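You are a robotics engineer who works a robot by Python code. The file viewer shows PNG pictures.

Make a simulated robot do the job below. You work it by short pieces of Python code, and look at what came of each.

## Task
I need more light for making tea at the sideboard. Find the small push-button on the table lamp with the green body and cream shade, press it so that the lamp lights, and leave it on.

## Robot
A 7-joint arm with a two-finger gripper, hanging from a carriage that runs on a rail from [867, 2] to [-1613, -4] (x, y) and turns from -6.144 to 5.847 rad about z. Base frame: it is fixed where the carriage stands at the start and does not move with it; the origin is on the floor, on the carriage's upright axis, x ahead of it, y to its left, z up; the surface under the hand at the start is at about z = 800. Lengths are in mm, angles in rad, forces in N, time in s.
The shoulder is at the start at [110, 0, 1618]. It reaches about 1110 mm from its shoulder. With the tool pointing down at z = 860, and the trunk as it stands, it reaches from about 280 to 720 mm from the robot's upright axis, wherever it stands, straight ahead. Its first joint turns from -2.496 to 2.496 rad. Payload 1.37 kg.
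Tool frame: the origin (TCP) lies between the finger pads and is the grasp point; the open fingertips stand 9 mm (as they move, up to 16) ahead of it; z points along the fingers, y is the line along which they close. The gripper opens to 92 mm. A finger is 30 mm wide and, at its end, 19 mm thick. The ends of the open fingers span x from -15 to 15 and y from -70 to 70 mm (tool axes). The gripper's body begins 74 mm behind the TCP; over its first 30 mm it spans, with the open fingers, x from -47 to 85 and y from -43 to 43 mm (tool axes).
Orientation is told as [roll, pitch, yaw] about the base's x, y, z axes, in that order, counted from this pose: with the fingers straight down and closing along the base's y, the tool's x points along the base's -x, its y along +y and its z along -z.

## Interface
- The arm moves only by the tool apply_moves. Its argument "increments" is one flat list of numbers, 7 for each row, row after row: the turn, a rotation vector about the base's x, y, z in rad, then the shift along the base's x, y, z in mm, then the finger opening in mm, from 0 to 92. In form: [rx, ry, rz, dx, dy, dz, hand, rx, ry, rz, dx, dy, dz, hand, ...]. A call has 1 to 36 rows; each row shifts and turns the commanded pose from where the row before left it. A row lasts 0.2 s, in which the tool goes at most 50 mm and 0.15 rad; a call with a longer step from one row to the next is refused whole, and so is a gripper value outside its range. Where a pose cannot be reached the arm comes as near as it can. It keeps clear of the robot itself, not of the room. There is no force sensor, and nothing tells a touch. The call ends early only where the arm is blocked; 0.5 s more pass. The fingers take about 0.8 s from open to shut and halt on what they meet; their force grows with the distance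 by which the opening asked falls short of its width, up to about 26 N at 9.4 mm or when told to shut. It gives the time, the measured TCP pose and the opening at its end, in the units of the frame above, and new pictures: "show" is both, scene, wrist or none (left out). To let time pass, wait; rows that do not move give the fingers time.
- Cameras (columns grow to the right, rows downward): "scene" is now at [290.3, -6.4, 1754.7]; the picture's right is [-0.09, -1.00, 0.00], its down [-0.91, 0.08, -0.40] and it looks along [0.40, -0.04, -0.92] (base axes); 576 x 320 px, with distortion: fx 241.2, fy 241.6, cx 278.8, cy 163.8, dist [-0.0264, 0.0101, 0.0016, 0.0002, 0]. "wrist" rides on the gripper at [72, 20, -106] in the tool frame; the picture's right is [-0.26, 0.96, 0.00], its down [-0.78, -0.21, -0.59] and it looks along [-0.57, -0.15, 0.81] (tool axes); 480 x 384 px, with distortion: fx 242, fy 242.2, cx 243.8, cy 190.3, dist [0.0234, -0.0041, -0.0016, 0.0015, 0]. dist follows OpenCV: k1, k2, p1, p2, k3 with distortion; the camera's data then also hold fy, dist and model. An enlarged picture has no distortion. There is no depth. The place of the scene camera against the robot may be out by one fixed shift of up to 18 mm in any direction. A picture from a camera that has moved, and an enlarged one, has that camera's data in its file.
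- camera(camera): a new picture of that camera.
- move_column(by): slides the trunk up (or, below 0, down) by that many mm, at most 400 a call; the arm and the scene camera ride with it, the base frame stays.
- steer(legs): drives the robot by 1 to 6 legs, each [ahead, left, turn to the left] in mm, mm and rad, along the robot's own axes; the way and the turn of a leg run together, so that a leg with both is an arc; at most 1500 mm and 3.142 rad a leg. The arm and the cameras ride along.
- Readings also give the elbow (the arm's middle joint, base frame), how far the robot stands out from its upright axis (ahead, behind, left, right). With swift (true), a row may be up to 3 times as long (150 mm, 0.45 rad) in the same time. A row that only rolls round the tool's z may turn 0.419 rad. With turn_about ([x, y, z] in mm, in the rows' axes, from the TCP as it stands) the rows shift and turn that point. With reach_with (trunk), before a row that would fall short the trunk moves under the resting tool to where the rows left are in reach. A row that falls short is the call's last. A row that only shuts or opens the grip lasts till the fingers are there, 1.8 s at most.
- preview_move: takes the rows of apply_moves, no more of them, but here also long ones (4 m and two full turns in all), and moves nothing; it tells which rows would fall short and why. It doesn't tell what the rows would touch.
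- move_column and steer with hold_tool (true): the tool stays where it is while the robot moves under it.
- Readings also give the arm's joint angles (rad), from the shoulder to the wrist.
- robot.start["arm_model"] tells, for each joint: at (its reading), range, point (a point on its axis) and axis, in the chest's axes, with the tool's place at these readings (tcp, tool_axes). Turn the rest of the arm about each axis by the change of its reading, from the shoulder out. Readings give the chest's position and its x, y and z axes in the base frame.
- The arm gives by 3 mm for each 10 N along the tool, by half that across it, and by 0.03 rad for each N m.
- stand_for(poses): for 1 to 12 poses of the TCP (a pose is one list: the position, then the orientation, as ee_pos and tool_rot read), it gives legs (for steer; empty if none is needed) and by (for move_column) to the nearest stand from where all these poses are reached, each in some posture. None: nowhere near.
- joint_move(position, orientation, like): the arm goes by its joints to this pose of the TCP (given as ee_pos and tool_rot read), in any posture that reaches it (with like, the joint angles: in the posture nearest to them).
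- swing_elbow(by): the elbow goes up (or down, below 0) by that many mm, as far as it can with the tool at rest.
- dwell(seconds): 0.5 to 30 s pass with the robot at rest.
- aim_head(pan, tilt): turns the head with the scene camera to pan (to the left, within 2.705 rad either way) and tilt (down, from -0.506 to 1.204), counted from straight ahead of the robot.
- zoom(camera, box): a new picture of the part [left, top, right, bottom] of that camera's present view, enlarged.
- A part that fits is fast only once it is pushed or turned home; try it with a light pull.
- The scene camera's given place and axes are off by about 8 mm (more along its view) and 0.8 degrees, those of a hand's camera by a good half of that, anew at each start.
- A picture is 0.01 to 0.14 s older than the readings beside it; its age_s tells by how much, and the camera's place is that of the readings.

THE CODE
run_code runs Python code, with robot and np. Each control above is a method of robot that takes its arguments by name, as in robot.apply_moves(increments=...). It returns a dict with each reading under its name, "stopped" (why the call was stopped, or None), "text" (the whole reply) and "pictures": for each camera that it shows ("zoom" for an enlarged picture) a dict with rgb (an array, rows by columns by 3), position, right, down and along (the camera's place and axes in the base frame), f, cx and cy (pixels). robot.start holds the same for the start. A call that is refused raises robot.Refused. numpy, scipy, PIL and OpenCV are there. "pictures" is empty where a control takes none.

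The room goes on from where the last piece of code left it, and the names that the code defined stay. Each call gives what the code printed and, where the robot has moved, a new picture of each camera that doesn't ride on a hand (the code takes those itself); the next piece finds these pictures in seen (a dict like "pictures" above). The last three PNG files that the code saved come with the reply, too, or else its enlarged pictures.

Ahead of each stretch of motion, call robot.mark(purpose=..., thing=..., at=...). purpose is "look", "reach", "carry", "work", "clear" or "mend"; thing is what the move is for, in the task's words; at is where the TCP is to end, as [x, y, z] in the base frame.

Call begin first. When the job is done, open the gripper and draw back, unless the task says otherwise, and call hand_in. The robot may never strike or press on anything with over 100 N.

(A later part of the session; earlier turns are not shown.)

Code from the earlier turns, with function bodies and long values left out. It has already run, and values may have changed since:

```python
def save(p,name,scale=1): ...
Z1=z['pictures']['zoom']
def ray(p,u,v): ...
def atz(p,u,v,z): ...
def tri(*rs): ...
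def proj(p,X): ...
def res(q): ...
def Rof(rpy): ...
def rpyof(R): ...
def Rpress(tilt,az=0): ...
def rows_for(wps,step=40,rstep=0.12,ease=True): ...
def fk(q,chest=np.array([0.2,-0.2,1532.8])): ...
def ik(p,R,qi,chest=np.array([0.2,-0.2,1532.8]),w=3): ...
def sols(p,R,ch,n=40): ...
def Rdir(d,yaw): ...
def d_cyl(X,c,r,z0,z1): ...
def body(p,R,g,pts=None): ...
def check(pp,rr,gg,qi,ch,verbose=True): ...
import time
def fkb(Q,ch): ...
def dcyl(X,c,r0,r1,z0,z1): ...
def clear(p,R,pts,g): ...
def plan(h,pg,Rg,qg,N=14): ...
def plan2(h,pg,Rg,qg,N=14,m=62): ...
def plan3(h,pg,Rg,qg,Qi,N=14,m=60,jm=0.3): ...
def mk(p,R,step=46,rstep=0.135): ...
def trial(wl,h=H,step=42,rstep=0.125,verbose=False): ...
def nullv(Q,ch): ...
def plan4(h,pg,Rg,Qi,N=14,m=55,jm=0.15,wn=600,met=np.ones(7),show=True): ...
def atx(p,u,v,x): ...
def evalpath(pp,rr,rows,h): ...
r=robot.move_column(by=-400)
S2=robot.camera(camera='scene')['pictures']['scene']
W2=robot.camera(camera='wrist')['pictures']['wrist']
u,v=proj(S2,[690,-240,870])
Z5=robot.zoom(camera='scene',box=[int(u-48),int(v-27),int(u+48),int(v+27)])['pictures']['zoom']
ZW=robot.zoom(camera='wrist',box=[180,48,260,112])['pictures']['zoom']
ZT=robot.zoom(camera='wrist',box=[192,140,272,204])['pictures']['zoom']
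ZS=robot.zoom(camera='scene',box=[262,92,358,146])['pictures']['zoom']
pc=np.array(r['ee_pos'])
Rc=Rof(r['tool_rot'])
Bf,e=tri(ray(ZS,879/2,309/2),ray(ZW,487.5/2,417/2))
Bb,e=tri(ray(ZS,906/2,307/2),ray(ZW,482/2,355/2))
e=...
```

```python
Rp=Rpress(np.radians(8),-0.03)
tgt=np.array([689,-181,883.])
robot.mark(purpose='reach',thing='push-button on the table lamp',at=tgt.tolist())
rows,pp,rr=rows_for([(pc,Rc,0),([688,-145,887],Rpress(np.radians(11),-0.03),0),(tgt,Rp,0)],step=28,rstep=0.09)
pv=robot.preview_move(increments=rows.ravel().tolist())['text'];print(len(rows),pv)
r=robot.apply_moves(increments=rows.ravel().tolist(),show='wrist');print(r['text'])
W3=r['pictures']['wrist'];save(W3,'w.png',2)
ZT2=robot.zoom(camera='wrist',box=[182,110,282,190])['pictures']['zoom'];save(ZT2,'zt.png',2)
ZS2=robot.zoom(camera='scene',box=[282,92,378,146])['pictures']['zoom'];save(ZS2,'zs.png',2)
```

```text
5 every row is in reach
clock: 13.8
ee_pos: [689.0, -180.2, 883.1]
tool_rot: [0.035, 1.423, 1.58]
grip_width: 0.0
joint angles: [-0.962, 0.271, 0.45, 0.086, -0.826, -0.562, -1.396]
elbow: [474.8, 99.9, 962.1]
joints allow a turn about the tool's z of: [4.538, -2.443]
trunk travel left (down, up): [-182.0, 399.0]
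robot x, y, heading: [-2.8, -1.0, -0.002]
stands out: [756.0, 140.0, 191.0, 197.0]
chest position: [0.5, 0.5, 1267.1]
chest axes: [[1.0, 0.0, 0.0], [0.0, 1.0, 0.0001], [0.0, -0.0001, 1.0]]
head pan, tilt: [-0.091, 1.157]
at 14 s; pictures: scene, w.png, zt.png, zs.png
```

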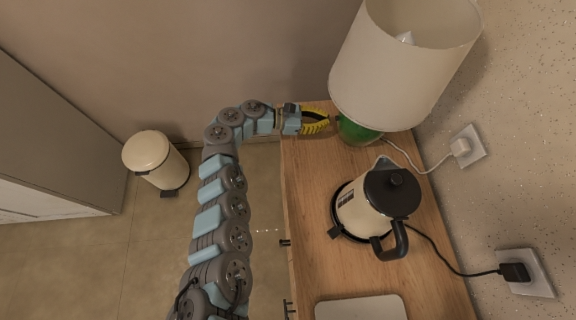

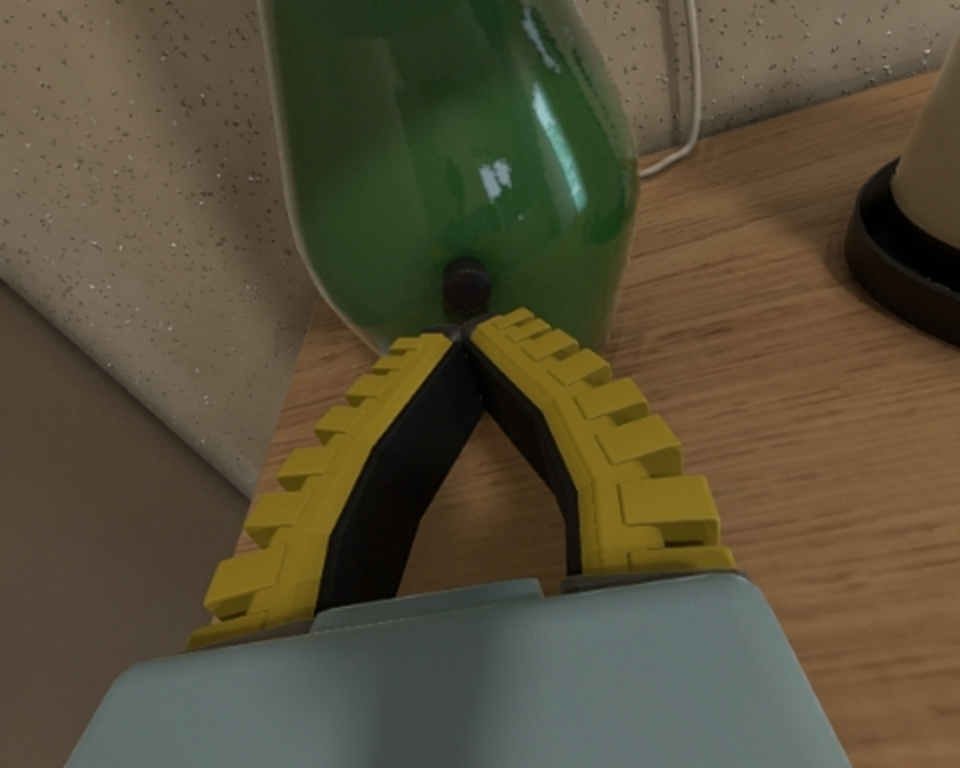

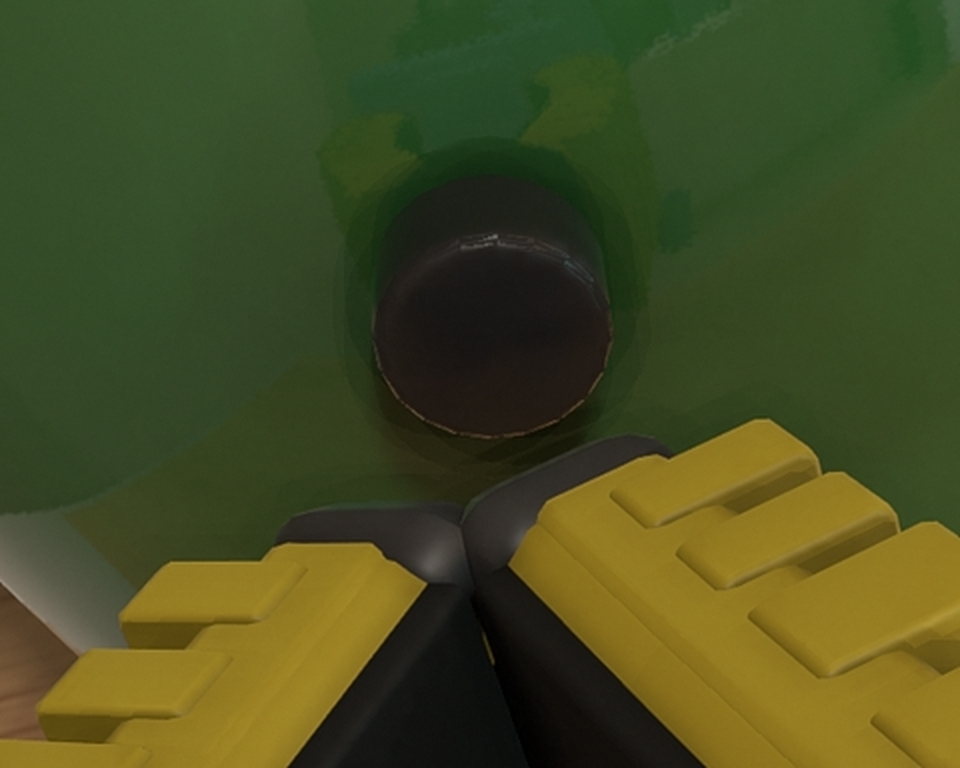

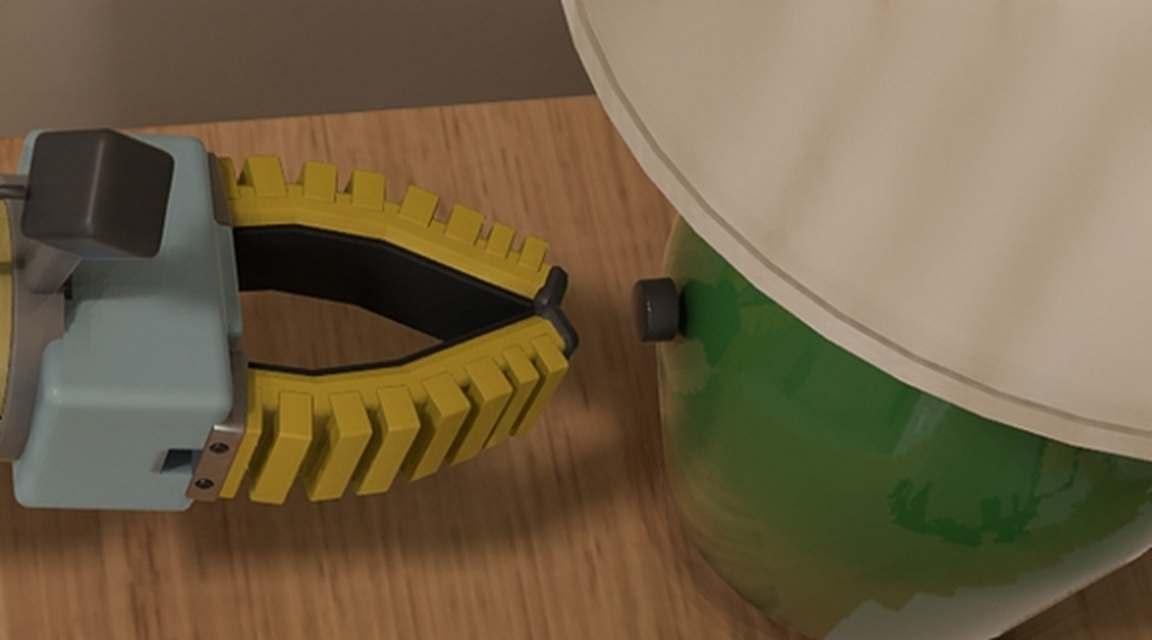

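```python
pc=np.array(r['ee_pos']);Rc=Rof(r['tool_rot'])
Bs,e=tri(ray(ZS2,644/2,311/2),ray(ZT2,492.5/2,336/2));print('face',Bs.round(1),(Rc.T@(Bs-pc)).round(1),e)
Bw,e=tri(ray(ZW,487.5/2,417/2),ray(ZT2,492.5/2,336/2));print('face wrist-wrist',Bw.round(1),e)
print('dia',237/2/ZT2['f']*((Bs-ZT2['position'])@ZT2['along']))
for nm,a,b in[('notch',(549,307),(463,522)),('tipL',(566,274),(318,507)),('tipR',(578,344),(636,436)),('padjoin',(533,307),(470,582))]:
    X,e=tri(ray(ZS2,a[0]/2,a[1]/2),ray(ZT2,b[0]/2,b[1]/2));print(nm,X.round(1),(Rc.T@(X-pc)).round(1),'to button',(Bs-X).round(1),np.round(e,1))
def lum(p): return p['rgb'].mean()
Soff=robot.camera(camera='scene')['pictures']['scene'];Woff=robot.camera(camera='wrist')['pictures']['wrist']
print(lum(Soff),Soff['rgb'][60:110,360:420].mean((0,1)),lum(Woff))
```

```text
face [ 691.5 -216.3  883.5] [ 5.7 -3.4 35.6] [np.float64(2.7082764035503684), np.float64(2.708276403550048)]
face wrist-wrist [ 701.6 -268.5  851.9] [np.float64(0.24766961775943186), np.float64(0.24766961775945004)]
dia 15.790970574646092
notch [ 692.6 -191.4  887.5] [ 6.  -3.9 10.3] to button [ -1.1 -24.9  -4. ] [3.1 3.1]
tipL [ 701.9 -197.1  887.4] [  6.7 -13.3  15.8] to button [-10.4 -19.2  -3.9] [2.7 2.7]
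tipR [ 682.2 -197.6  885.7] [ 5.1  6.4 17. ] to button [  9.3 -18.8  -2.2] [3.2 3.2]
padjoin [ 693.1 -187.5  886.6] [ 4.5 -4.2  6.6] to button [ -1.6 -28.9  -3.1] [2.6 2.6]
100.77279730902778 [162.388      143.08066667 120.80333333] 84.900927734375
at 14 s; pictures: none, as the robot has not moved
```

```python
robot.mark(purpose='work',thing='push-button on the table lamp',at=[688,-204,887])
rows=[[0,0,0,-0.4,-8,2.5,0],[0,0,0,-0.3,-7,1.5,0],[0,0,0,-0.1,-3.5,0,0],[0,0,0,-0.1,-2.5,0,0],[0,0,0,0,-2,0,0]]
r=robot.apply_moves(increments=np.ravel(rows).tolist(),show='both');print(r['text'])
Sp=r['pictures']['scene'];print(lum(Sp),Sp['rgb'][60:110,360:420].mean((0,1)))
ZT3=robot.zoom(camera='wrist',box=[182,110,282,190])['pictures']['zoom'];save(ZT3,'zt.png',2)
ZS3=robot.zoom(camera='scene',box=[282,92,378,146])['pictures']['zoom'];save(ZS3,'zs.png',2)
```

```text
clock: 14.9
ee_pos: [690.7, -199.7, 886.5]
tool_rot: [0.033, 1.424, 1.58]
grip_width: 0.0
joint angles: [-0.969, 0.265, 0.476, 0.082, -0.796, -0.548, -1.407]
elbow: [475.9, 90.1, 965.3]
joints allow a turn about the tool's z of: [4.538, -2.443]
trunk travel left (down, up): [-182.0, 399.0]
robot x, y, heading: [-2.8, -1.0, -0.002]
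stands out: [754.0, 140.0, 189.0, 218.0]
chest position: [-0.7, 0.5, 1266.3]
chest axes: [[1.0, 0.0004, 0.0], [-0.0004, 1.0, 0.0008], [0.0, -0.0008, 1.0]]
head pan, tilt: [-0.091, 1.157]
111.78810221354166 [254.74266667 254.73766667 249.711     ]
at 15 s; pictures: scene, zt.png, zs.png
```

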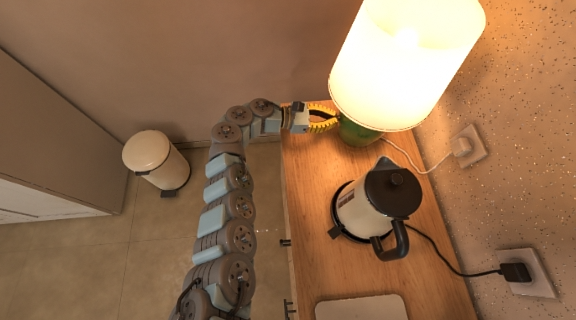

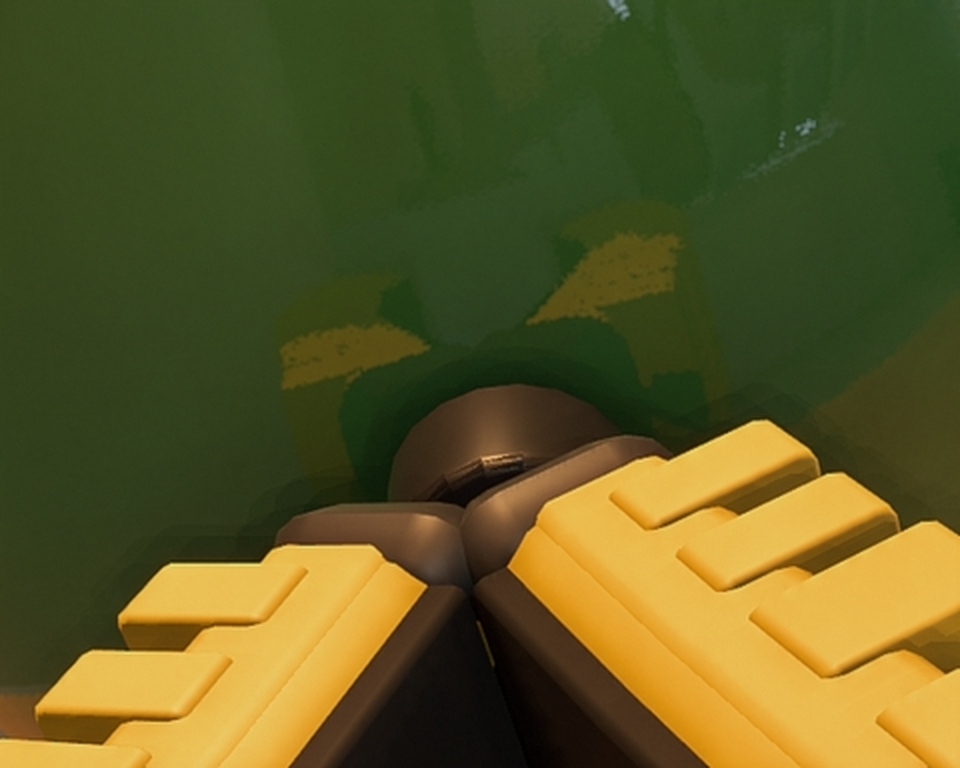

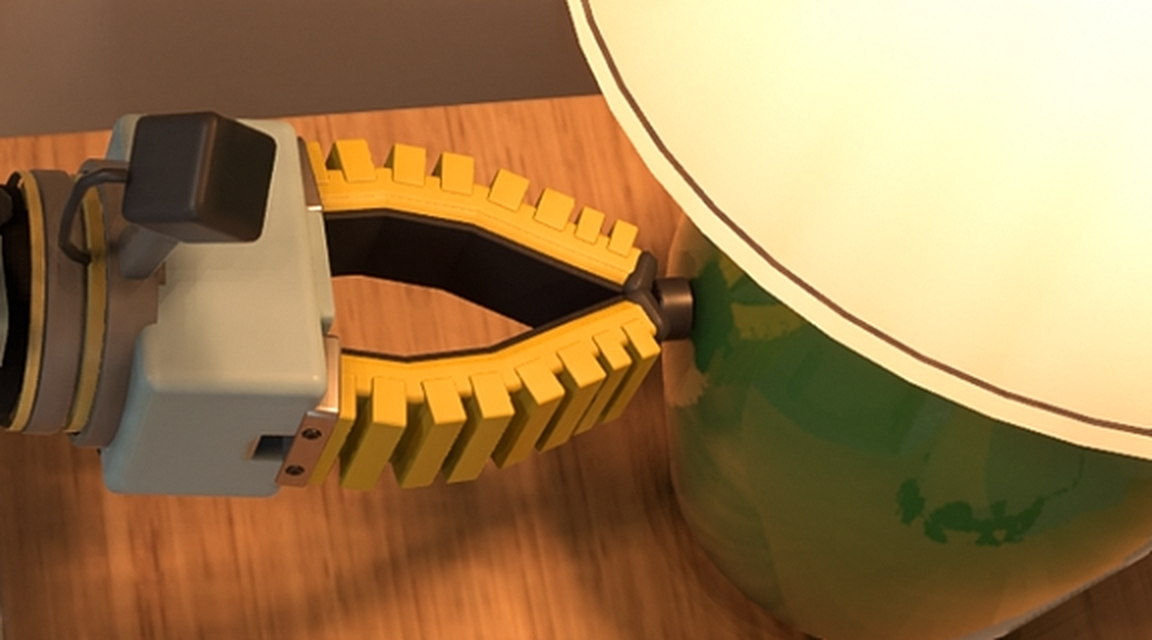

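```python
pc=np.array(r['ee_pos']);Rc=Rof(r['tool_rot'])
dy=[10,22,32,34,26,12];dz=[0,0,3,6,5,2];g=[0,0,30,65,92,92]
rows=np.array([[0,0,0,0,a,b,c] for a,b,c in zip(dy,dz,g)],float)
pv=robot.preview_move(increments=rows.ravel().tolist())['text'];print(pv)
if 'every row' in pv:
    robot.mark(purpose='clear',thing='push-button on the table lamp',at=(pc+rows[:,3:6].sum(0)).round().tolist())
    r=robot.apply_moves(increments=rows.ravel().tolist(),show='both');print(r['text'])
    time.sleep(2.5)
    Se=robot.camera(camera='scene')['pictures']['scene'];print(Se['rgb'][60:110,360:420].mean((0,1)));save(Se,'s.png',2)
    We=robot.camera(camera='wrist')['pictures']['wrist'];save(We,'w.png',2)
    ZS4=robot.zoom(camera='scene',box=[282,92,378,146])['pictures']['zoom'];save(ZS4,'zs.png',2)
```

```text
every row is in reach
clock: 16.6
ee_pos: [688.9, -68.4, 902.9]
tool_rot: [0.039, 1.427, 1.58]
grip_width: 91.6
joint angles: [-1.072, 0.356, 0.414, 0.023, -0.995, -0.588, -1.293]
elbow: [477.8, 197.8, 1006.8]
joints allow a turn about the tool's z of: [4.538, -2.269]
trunk travel left (down, up): [-182.0, 399.0]
robot x, y, heading: [-2.8, -1.0, -0.002]
stands out: [760.0, 140.0, 288.0, 105.0]
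chest position: [-1.2, -0.2, 1262.4]
chest axes: [[1.0, 0.0, 0.0001], [0.0, 1.0, 0.0], [-0.0001, 0.0, 1.0]]
head pan, tilt: [-0.091, 1.157]
[254.74333333 254.747      249.28966667]
at 17 s; pictures: scene, s.png, w.png, zs.png
```

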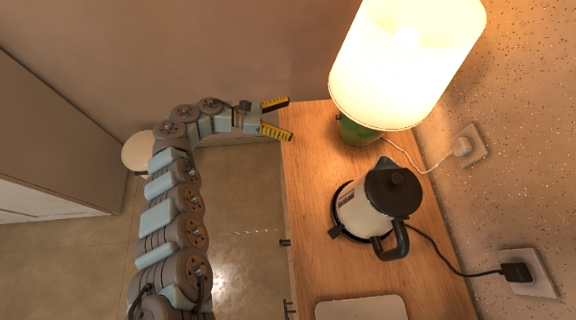

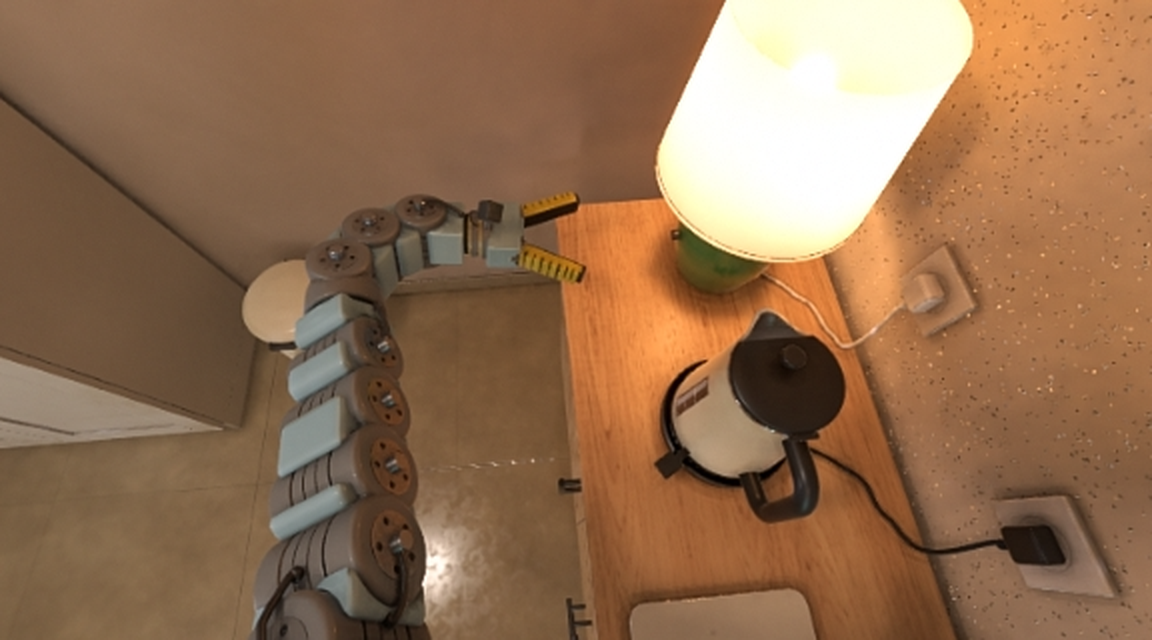

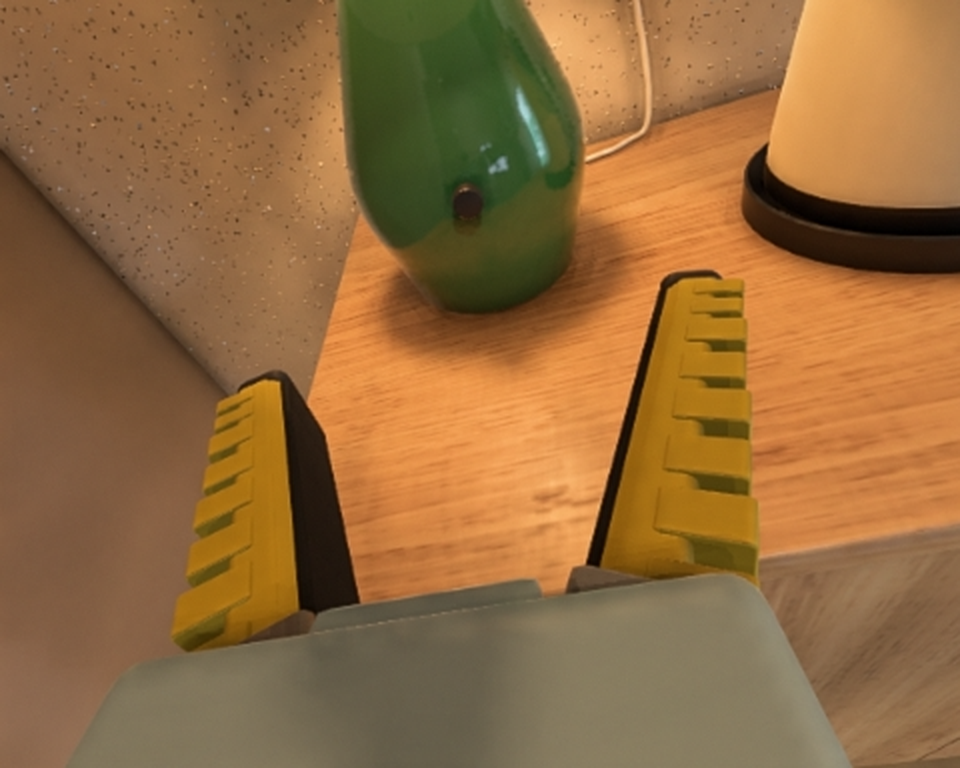

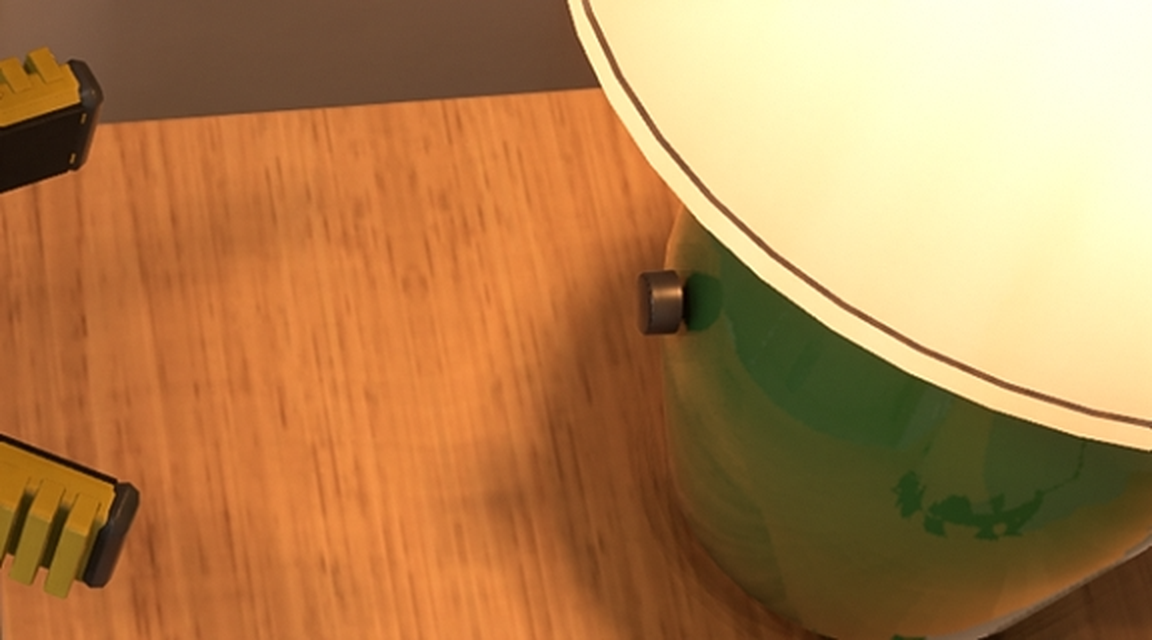

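Request:
hand_in()

```text
Handed in.
```

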